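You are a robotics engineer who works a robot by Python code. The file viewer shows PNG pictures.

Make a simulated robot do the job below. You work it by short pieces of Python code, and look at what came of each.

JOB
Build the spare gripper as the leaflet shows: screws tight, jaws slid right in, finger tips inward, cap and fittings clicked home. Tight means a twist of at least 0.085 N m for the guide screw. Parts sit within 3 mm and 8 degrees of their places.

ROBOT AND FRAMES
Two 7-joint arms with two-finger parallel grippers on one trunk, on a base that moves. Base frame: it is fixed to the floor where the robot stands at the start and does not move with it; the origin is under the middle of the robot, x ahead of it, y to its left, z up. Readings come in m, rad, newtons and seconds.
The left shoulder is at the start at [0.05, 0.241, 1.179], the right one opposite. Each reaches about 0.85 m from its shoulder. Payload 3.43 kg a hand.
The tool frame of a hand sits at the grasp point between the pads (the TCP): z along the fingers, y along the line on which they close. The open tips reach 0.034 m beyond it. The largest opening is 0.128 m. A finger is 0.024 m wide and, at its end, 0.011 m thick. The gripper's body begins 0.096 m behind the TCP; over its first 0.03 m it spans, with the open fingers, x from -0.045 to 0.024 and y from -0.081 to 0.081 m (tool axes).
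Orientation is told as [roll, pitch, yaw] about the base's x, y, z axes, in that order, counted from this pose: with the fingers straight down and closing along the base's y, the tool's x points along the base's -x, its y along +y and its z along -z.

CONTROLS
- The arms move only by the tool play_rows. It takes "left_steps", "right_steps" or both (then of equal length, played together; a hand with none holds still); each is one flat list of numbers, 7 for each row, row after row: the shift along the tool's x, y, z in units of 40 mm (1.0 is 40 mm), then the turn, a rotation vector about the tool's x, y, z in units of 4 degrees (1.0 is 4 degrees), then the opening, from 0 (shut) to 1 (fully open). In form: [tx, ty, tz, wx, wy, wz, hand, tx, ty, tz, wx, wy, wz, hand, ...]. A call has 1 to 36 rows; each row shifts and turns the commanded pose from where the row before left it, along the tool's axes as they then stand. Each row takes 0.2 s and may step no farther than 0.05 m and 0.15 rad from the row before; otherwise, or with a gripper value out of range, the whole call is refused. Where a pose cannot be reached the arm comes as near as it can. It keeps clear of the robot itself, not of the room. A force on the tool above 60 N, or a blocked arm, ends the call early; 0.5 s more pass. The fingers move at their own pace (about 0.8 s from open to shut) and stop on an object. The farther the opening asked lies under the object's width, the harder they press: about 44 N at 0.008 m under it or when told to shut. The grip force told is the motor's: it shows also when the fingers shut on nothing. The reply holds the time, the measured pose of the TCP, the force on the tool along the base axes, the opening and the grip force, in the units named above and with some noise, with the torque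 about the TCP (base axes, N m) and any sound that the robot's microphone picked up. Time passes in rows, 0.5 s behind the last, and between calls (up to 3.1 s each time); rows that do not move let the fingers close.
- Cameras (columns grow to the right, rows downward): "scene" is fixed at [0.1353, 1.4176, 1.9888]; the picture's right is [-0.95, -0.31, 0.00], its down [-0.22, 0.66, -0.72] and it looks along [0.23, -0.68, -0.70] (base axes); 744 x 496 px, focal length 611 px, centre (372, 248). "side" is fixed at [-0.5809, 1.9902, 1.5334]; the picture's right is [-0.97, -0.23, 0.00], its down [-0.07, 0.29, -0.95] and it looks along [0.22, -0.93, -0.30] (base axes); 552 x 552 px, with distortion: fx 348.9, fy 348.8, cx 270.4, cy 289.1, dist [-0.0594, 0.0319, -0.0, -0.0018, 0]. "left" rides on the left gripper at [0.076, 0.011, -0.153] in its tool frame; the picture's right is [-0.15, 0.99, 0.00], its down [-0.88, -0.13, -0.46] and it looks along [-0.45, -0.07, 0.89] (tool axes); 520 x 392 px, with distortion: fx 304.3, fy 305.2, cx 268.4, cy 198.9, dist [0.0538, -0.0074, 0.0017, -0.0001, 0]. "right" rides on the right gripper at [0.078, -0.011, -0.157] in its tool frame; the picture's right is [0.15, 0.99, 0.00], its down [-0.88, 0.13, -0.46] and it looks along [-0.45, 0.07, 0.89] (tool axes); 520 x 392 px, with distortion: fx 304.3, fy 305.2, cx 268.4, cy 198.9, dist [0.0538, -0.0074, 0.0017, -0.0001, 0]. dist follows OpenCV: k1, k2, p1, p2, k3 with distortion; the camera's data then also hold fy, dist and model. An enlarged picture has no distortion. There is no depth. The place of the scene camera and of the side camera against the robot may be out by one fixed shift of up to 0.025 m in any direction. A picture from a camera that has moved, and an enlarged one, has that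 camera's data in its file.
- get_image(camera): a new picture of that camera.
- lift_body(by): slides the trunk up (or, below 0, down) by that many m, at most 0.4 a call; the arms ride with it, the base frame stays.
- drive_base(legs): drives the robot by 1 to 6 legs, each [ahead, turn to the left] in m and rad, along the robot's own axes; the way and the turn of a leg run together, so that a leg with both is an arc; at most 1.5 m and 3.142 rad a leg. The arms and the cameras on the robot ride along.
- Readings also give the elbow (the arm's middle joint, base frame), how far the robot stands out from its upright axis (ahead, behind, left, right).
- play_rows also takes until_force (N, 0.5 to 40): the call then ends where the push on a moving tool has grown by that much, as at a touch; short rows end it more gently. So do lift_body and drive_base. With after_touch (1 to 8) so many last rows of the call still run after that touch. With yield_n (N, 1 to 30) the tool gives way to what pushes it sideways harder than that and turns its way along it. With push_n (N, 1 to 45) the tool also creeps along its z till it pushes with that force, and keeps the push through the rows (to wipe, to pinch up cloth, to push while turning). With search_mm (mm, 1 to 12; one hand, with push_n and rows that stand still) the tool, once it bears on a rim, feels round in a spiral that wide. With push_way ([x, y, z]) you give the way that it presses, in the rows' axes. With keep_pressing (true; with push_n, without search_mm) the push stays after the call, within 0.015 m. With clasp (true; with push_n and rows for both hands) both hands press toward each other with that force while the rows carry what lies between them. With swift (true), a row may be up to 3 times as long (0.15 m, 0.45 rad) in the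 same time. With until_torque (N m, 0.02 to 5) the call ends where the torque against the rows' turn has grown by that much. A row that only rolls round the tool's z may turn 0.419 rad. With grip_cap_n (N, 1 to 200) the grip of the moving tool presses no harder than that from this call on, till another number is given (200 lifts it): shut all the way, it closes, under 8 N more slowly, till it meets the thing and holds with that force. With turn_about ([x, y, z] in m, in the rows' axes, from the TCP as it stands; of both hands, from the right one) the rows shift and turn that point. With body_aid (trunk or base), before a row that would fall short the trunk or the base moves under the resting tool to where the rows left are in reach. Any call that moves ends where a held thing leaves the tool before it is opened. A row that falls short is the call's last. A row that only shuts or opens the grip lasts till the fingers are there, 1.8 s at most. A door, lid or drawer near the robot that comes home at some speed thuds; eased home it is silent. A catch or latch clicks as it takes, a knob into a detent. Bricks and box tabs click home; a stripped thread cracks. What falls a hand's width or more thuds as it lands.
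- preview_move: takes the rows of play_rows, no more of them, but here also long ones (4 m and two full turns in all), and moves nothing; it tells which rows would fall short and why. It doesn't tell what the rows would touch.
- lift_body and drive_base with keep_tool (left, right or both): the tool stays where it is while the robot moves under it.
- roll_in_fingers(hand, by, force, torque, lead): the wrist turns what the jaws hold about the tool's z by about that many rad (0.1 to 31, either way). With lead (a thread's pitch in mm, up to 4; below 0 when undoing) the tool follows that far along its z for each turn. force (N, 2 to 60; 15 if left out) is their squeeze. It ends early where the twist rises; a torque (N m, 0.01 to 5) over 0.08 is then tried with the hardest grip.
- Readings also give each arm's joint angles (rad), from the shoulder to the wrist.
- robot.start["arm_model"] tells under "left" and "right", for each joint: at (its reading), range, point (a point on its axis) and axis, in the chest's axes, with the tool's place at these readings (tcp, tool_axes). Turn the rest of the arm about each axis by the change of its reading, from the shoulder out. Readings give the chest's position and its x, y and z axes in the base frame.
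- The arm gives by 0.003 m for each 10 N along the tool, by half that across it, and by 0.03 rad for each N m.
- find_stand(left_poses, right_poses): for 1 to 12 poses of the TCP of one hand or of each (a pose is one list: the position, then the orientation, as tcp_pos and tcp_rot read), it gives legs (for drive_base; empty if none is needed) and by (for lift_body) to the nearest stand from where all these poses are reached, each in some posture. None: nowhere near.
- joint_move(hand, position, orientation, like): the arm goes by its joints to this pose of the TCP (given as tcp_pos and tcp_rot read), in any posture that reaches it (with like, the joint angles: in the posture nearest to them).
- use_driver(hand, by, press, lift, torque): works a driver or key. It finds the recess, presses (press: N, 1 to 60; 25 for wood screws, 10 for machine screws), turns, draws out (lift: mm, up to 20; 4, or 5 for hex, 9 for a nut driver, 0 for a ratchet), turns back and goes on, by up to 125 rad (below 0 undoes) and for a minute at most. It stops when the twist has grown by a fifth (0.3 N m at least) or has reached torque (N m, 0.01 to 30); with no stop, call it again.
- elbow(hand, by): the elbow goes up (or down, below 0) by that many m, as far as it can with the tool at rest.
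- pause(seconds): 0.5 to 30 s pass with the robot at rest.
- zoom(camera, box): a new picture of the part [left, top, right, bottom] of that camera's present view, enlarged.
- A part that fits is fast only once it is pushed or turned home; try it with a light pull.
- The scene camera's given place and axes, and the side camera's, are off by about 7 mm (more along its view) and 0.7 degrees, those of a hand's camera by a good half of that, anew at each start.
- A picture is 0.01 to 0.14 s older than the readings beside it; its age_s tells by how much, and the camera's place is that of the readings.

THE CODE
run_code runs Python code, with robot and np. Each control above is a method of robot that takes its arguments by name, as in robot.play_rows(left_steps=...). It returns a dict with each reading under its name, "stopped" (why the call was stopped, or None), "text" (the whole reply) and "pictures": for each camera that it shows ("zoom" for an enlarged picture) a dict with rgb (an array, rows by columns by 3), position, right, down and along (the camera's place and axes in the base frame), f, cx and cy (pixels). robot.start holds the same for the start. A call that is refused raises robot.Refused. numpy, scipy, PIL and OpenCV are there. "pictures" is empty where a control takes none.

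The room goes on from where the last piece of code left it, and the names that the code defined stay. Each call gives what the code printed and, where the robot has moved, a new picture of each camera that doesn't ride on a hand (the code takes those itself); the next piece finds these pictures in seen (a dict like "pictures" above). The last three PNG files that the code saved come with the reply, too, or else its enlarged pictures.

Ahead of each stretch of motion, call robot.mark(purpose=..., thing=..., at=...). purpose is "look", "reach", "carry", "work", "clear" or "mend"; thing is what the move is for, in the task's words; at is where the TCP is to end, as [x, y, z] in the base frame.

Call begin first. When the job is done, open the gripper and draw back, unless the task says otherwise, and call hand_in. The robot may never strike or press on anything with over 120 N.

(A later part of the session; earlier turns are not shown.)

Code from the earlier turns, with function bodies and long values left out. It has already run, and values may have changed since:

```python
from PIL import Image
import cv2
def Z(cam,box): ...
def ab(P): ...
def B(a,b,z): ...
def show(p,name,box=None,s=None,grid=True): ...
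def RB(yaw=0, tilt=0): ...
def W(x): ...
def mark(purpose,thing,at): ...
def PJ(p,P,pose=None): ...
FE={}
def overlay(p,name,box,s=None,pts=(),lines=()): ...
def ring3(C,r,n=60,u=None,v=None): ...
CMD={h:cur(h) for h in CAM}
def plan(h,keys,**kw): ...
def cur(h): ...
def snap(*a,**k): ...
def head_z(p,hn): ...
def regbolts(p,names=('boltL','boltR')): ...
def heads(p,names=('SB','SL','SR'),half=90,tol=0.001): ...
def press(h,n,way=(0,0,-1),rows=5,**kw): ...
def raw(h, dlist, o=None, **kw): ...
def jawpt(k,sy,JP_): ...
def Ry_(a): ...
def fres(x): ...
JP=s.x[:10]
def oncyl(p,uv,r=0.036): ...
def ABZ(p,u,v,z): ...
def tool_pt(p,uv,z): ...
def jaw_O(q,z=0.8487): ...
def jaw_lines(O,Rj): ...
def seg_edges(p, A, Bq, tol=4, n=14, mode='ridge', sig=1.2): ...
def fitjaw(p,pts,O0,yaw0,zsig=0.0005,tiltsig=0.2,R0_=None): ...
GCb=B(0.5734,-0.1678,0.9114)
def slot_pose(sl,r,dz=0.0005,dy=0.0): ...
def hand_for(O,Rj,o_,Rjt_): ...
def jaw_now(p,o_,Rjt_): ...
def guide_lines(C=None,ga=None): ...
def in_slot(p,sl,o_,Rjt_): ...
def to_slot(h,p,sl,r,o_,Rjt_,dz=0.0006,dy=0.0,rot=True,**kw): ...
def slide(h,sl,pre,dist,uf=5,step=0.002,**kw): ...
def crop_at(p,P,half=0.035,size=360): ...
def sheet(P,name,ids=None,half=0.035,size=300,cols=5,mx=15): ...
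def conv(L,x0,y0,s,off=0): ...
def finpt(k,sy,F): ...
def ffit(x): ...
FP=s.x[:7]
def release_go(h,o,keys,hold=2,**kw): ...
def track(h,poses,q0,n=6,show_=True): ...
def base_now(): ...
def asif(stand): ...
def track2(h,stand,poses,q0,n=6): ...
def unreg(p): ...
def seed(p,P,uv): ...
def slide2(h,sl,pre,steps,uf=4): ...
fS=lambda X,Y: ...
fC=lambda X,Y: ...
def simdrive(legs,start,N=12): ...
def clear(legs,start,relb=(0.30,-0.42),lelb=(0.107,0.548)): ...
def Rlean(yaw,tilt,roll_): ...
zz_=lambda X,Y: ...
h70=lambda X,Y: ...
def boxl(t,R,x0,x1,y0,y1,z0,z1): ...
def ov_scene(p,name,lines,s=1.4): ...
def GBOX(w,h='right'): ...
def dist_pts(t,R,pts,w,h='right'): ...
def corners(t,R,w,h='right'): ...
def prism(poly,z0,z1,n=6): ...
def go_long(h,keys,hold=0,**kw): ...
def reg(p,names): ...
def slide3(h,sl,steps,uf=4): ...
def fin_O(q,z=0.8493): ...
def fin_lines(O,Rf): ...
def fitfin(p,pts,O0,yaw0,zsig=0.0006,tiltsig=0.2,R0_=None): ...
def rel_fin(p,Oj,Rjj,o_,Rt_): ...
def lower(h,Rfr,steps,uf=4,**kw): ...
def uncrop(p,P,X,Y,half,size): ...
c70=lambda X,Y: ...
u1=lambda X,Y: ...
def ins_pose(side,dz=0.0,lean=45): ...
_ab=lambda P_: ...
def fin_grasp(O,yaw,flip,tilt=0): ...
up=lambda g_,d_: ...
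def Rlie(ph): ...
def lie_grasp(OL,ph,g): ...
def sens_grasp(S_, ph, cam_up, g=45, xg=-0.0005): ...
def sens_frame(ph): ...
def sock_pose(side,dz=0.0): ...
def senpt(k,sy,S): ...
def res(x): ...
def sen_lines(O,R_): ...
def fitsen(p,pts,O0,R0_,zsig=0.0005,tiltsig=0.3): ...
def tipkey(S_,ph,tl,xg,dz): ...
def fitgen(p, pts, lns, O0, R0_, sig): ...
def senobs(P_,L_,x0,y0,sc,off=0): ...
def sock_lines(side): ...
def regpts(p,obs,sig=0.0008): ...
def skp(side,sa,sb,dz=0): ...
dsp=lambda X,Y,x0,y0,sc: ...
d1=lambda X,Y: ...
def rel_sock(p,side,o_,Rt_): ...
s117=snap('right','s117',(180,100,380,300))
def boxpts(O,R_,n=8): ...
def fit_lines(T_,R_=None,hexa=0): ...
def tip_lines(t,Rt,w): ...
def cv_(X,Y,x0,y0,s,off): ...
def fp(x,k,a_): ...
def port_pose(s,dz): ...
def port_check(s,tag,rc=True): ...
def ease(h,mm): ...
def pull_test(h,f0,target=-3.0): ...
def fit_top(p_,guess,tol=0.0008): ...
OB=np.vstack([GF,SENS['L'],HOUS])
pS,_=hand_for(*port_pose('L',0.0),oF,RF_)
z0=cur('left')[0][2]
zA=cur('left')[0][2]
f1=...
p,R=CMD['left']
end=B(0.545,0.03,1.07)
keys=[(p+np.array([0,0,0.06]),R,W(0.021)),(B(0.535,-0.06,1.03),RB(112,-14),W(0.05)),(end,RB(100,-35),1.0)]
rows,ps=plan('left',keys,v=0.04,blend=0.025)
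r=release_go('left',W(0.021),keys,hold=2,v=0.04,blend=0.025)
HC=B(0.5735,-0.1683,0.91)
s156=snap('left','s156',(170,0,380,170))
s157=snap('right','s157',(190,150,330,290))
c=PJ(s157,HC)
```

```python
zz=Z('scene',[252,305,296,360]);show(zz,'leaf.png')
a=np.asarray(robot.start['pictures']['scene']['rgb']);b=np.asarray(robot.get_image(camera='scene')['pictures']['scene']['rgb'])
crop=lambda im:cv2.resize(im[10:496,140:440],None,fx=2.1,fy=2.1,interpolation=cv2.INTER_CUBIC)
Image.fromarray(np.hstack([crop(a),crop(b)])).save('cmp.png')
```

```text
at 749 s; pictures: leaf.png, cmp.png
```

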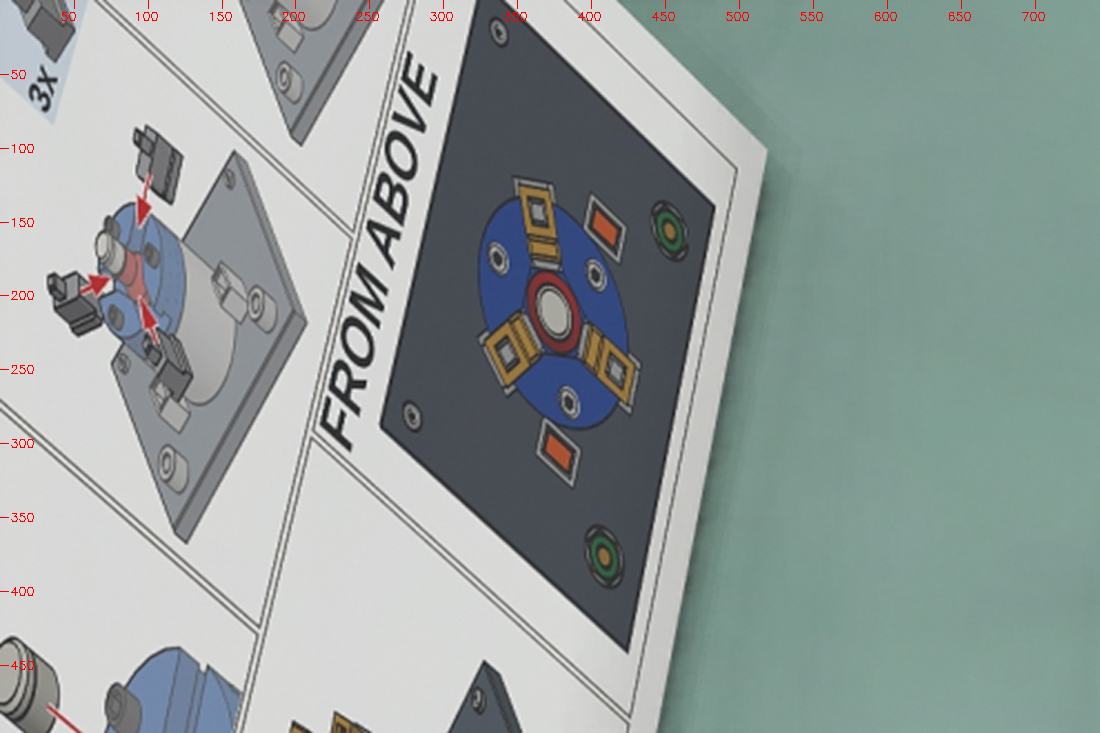

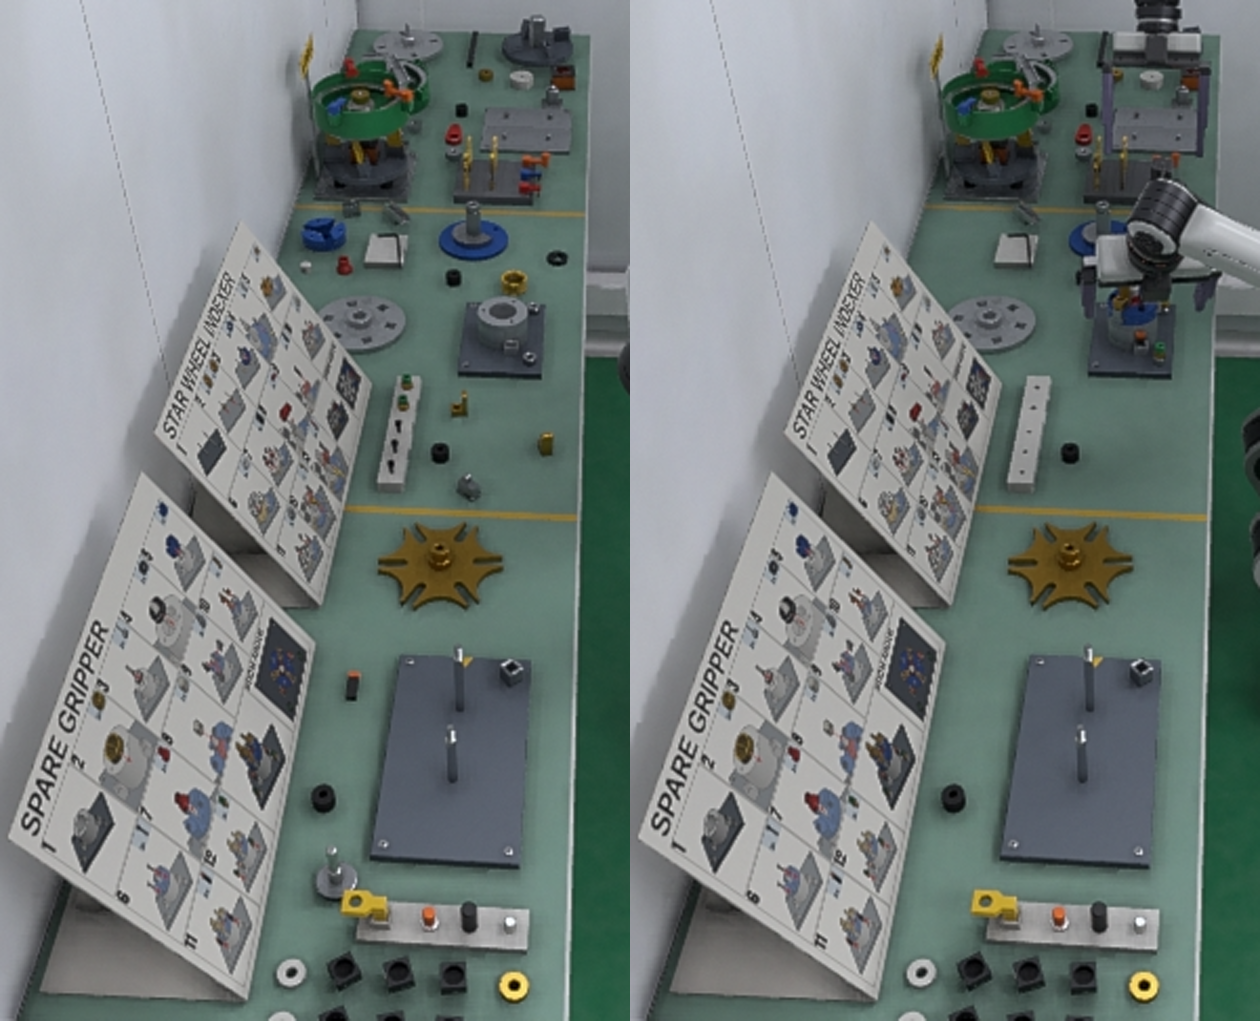

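```python
src=np.array([(670,231),(604,556),(605,228),(559,452),(499,258),(595,273),(570,402),(553,312)],np.float32)
dst=np.array([(531.7,-230.2),(531.7,-106.3),(559.4,-210.8),(559.5,-125.6),(601.5,-168.3),(559.4,-192.5),(559.5,-144.1),(573.5,-168.3)],np.float32)
Hm,_=cv2.findHomography(src,dst);T_=lambda P:cv2.perspectiveTransform(np.array(P,np.float32)[None],Hm)[0]
print('fit',np.abs(T_(src)-dst).max().round(2))
print('leaflet stub radii',np.linalg.norm(T_([(538,212),(508,354),(618,369)])-[573.5,-168.3],axis=1).round(1))
print(FP*1000,JP*1000,ab(GCb))
for p_ in (s156,s157):
    heads_=[ring3(FE[n][:3],FE[n][3]) for n in ('SB','SL','SR')]
    ls=heads_+sen_lines(*sock_pose('L'))+sen_lines(*sock_pose('R'))
    for sl in (60,180,300):
        O,Rj=slot_pose(sl,0.030,0.0)
        ls+=fin_lines(O+np.array([0,0,JP[5]]),Rj)
    c=PJ(p_,HC)
    overlay(p_,'chk%d.png'%p_['id'],(c[0]-200,c[1]-250,c[0]+200,c[1]+250),s=2.2,lines=ls)
```

```text
fit 0.61
leaflet stub radii [30.9 31.6 31.8]
[-7.84512  7.79995 15.14499  7.76583 11.63552 34.15619  4.24888] [-9.7862  17.87577  6.79189  9.81355  5.82885 19.92184  3.96606 28.82777  2.40242  1.31679] [ 0.5734 -0.1678  0.9114]
at 749 s; pictures: chk156.png, chk157.png
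```

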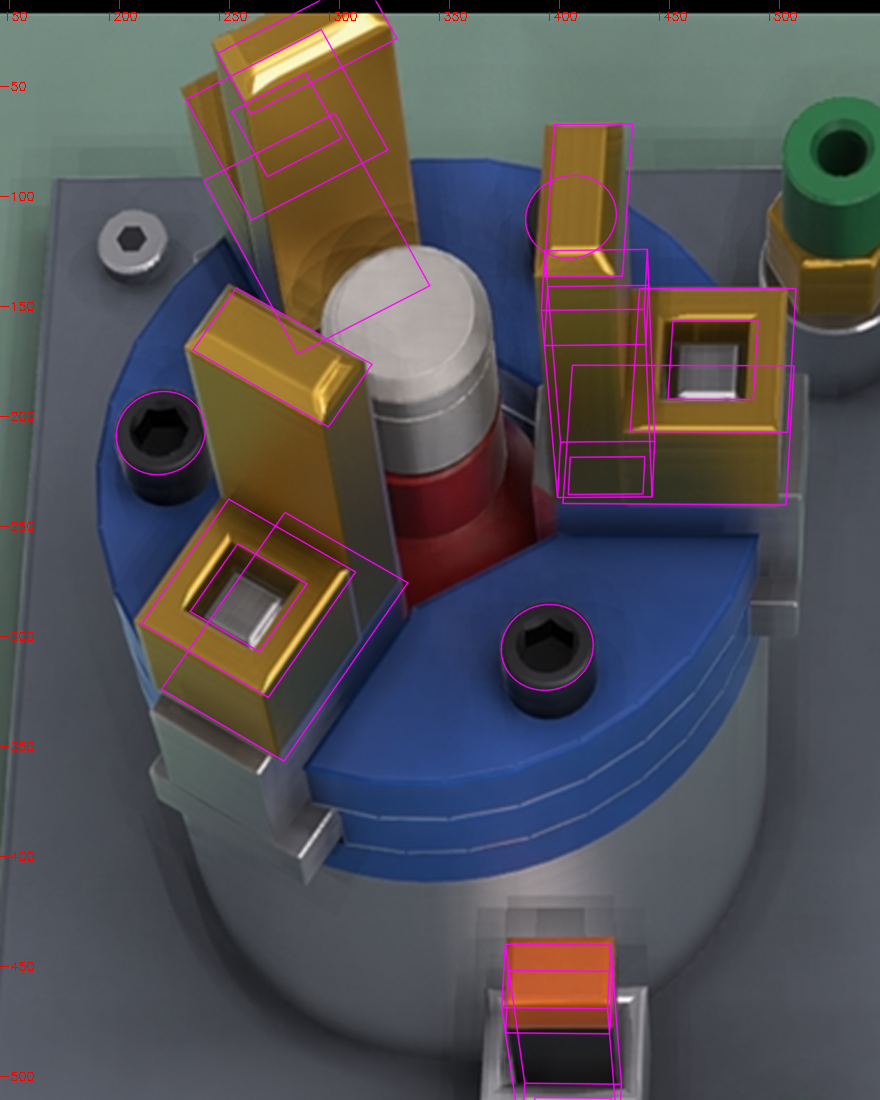

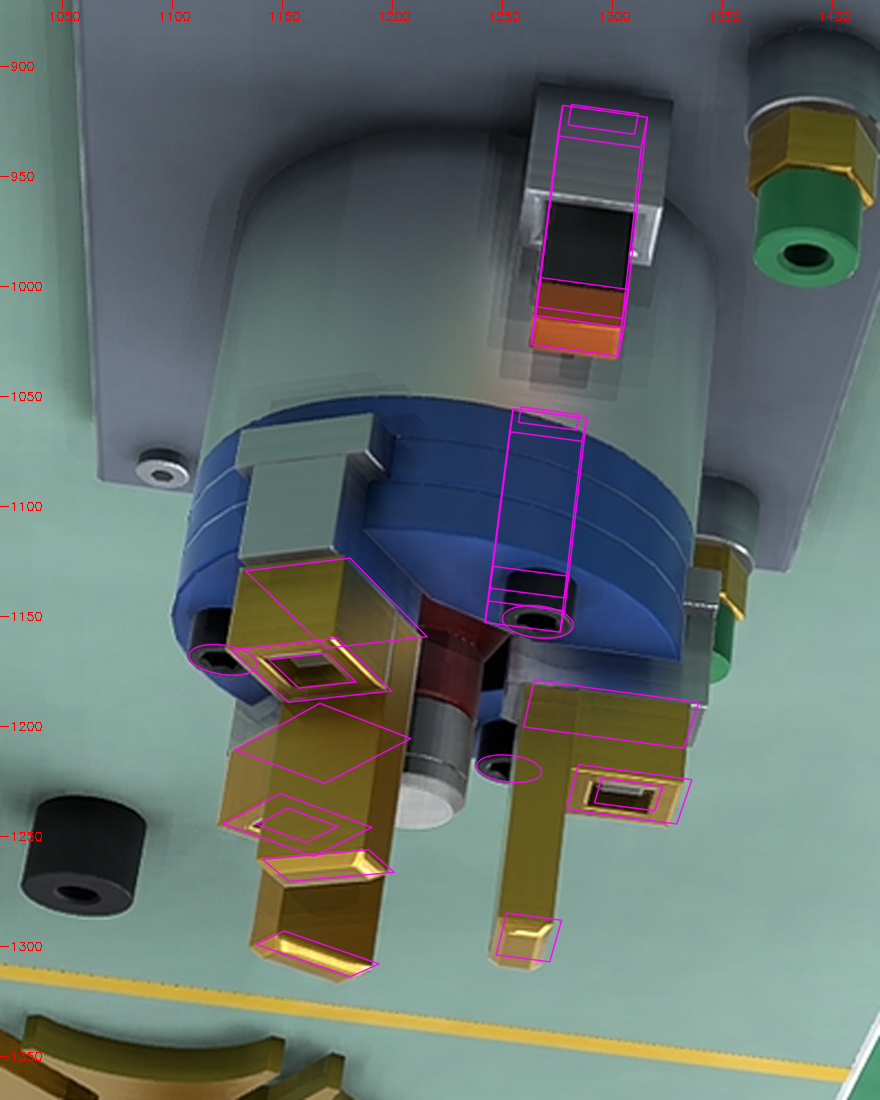

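```python
im=np.asarray(zz['rgb']);sc=1100/im.shape[1]
S=7.0
M=np.array([[0,-S,(-95)*S],[-S,0,625*S],[0,0,1.]])   # columns: -b ; rows: -a
A_=np.array([[sc,0,0.5*sc-0.5],[0,sc,0.5*sc-0.5],[0,0,1.]])
rect=cv2.warpPerspective(im,M@Hm@A_,(int(147*S),int(110*S)),flags=cv2.INTER_CUBIC)
cx,cy=(M@np.array([573.5,-168.3,1]))[:2]
for r_ in (36,):
    cv2.circle(rect,(int(cx*16),int(cy*16)),int(r_*S*16),(255,0,255),1,cv2.LINE_AA,4)
for sl in (60,180,300):
    O,Rj=slot_pose(sl,0.030,0.0)
    for L in fin_lines(O,Rj)[0::3]:
        q=np.array([(M@np.r_[ab(P_)[0]*1000+0.1,ab(P_)[1]*1000-0.5,1])[:2] for P_ in L])
        cv2.polylines(rect,[(q*16).astype(np.int32)],False,(0,255,255),1,cv2.LINE_AA,4)
Image.fromarray(rect).save('rect.png')
O,Rj=slot_pose(180,0.030,0.0)
box=(1380,110,1530,320)
overlay(s156,'c.png',box,s=4.5,lines=fin_lines(O+np.array([0,0,JP[5]]),Rj)+jaw_lines(O,Rj)+[ring3(FE['SL'][:3],FE['SL'][3])])
```

```text
at 749 s; pictures: rect.png, c.png
```

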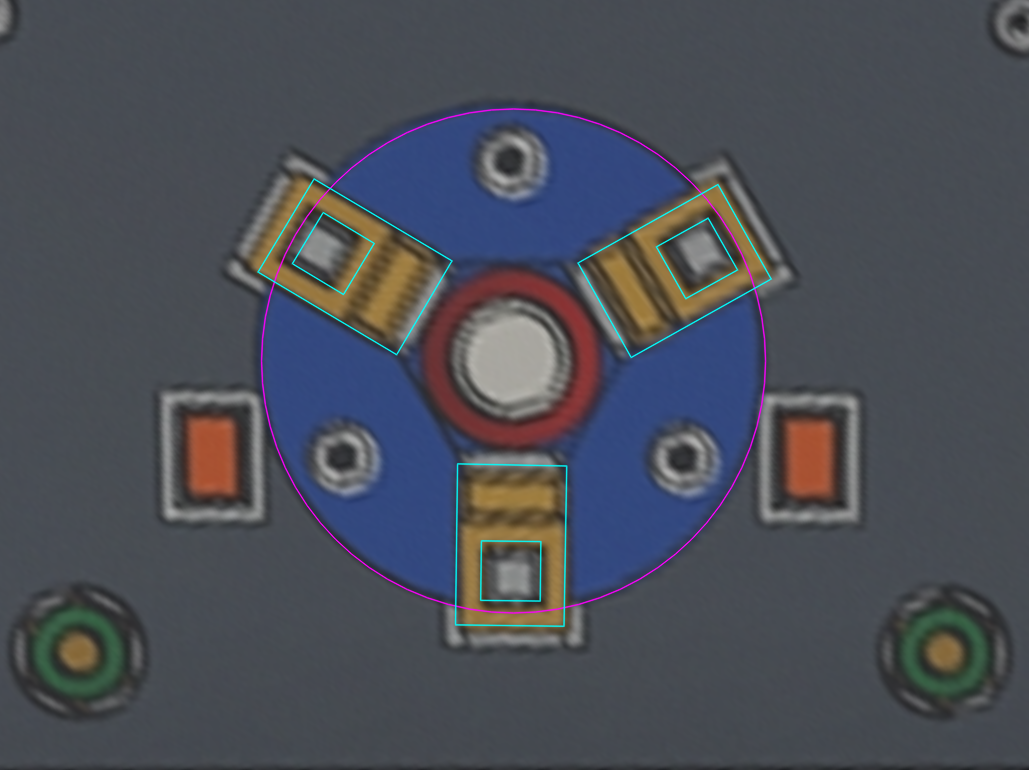

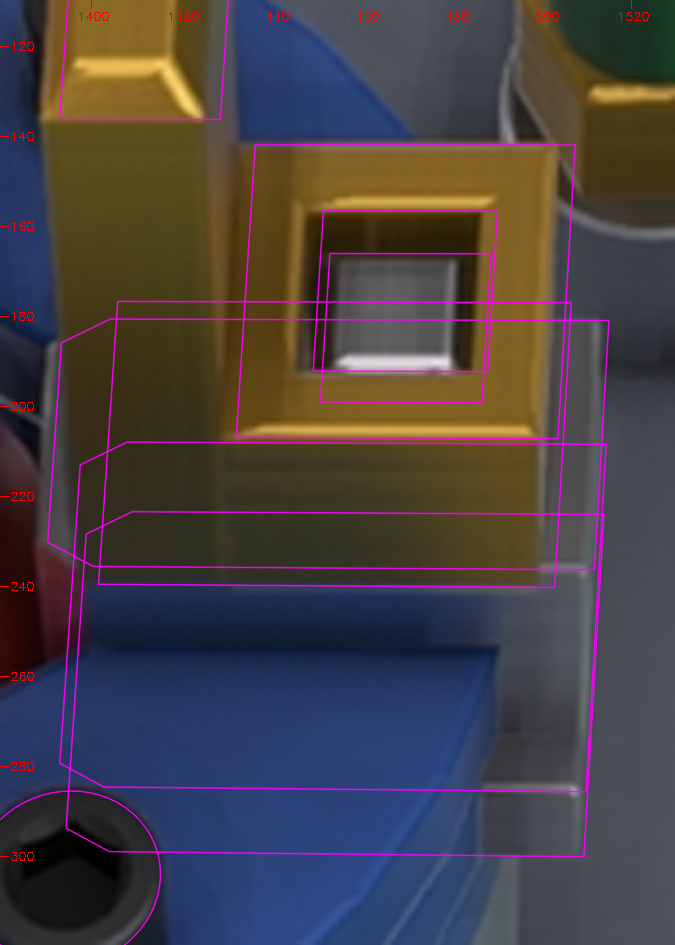

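Request:
hand_in()

```text
Handed in.
```

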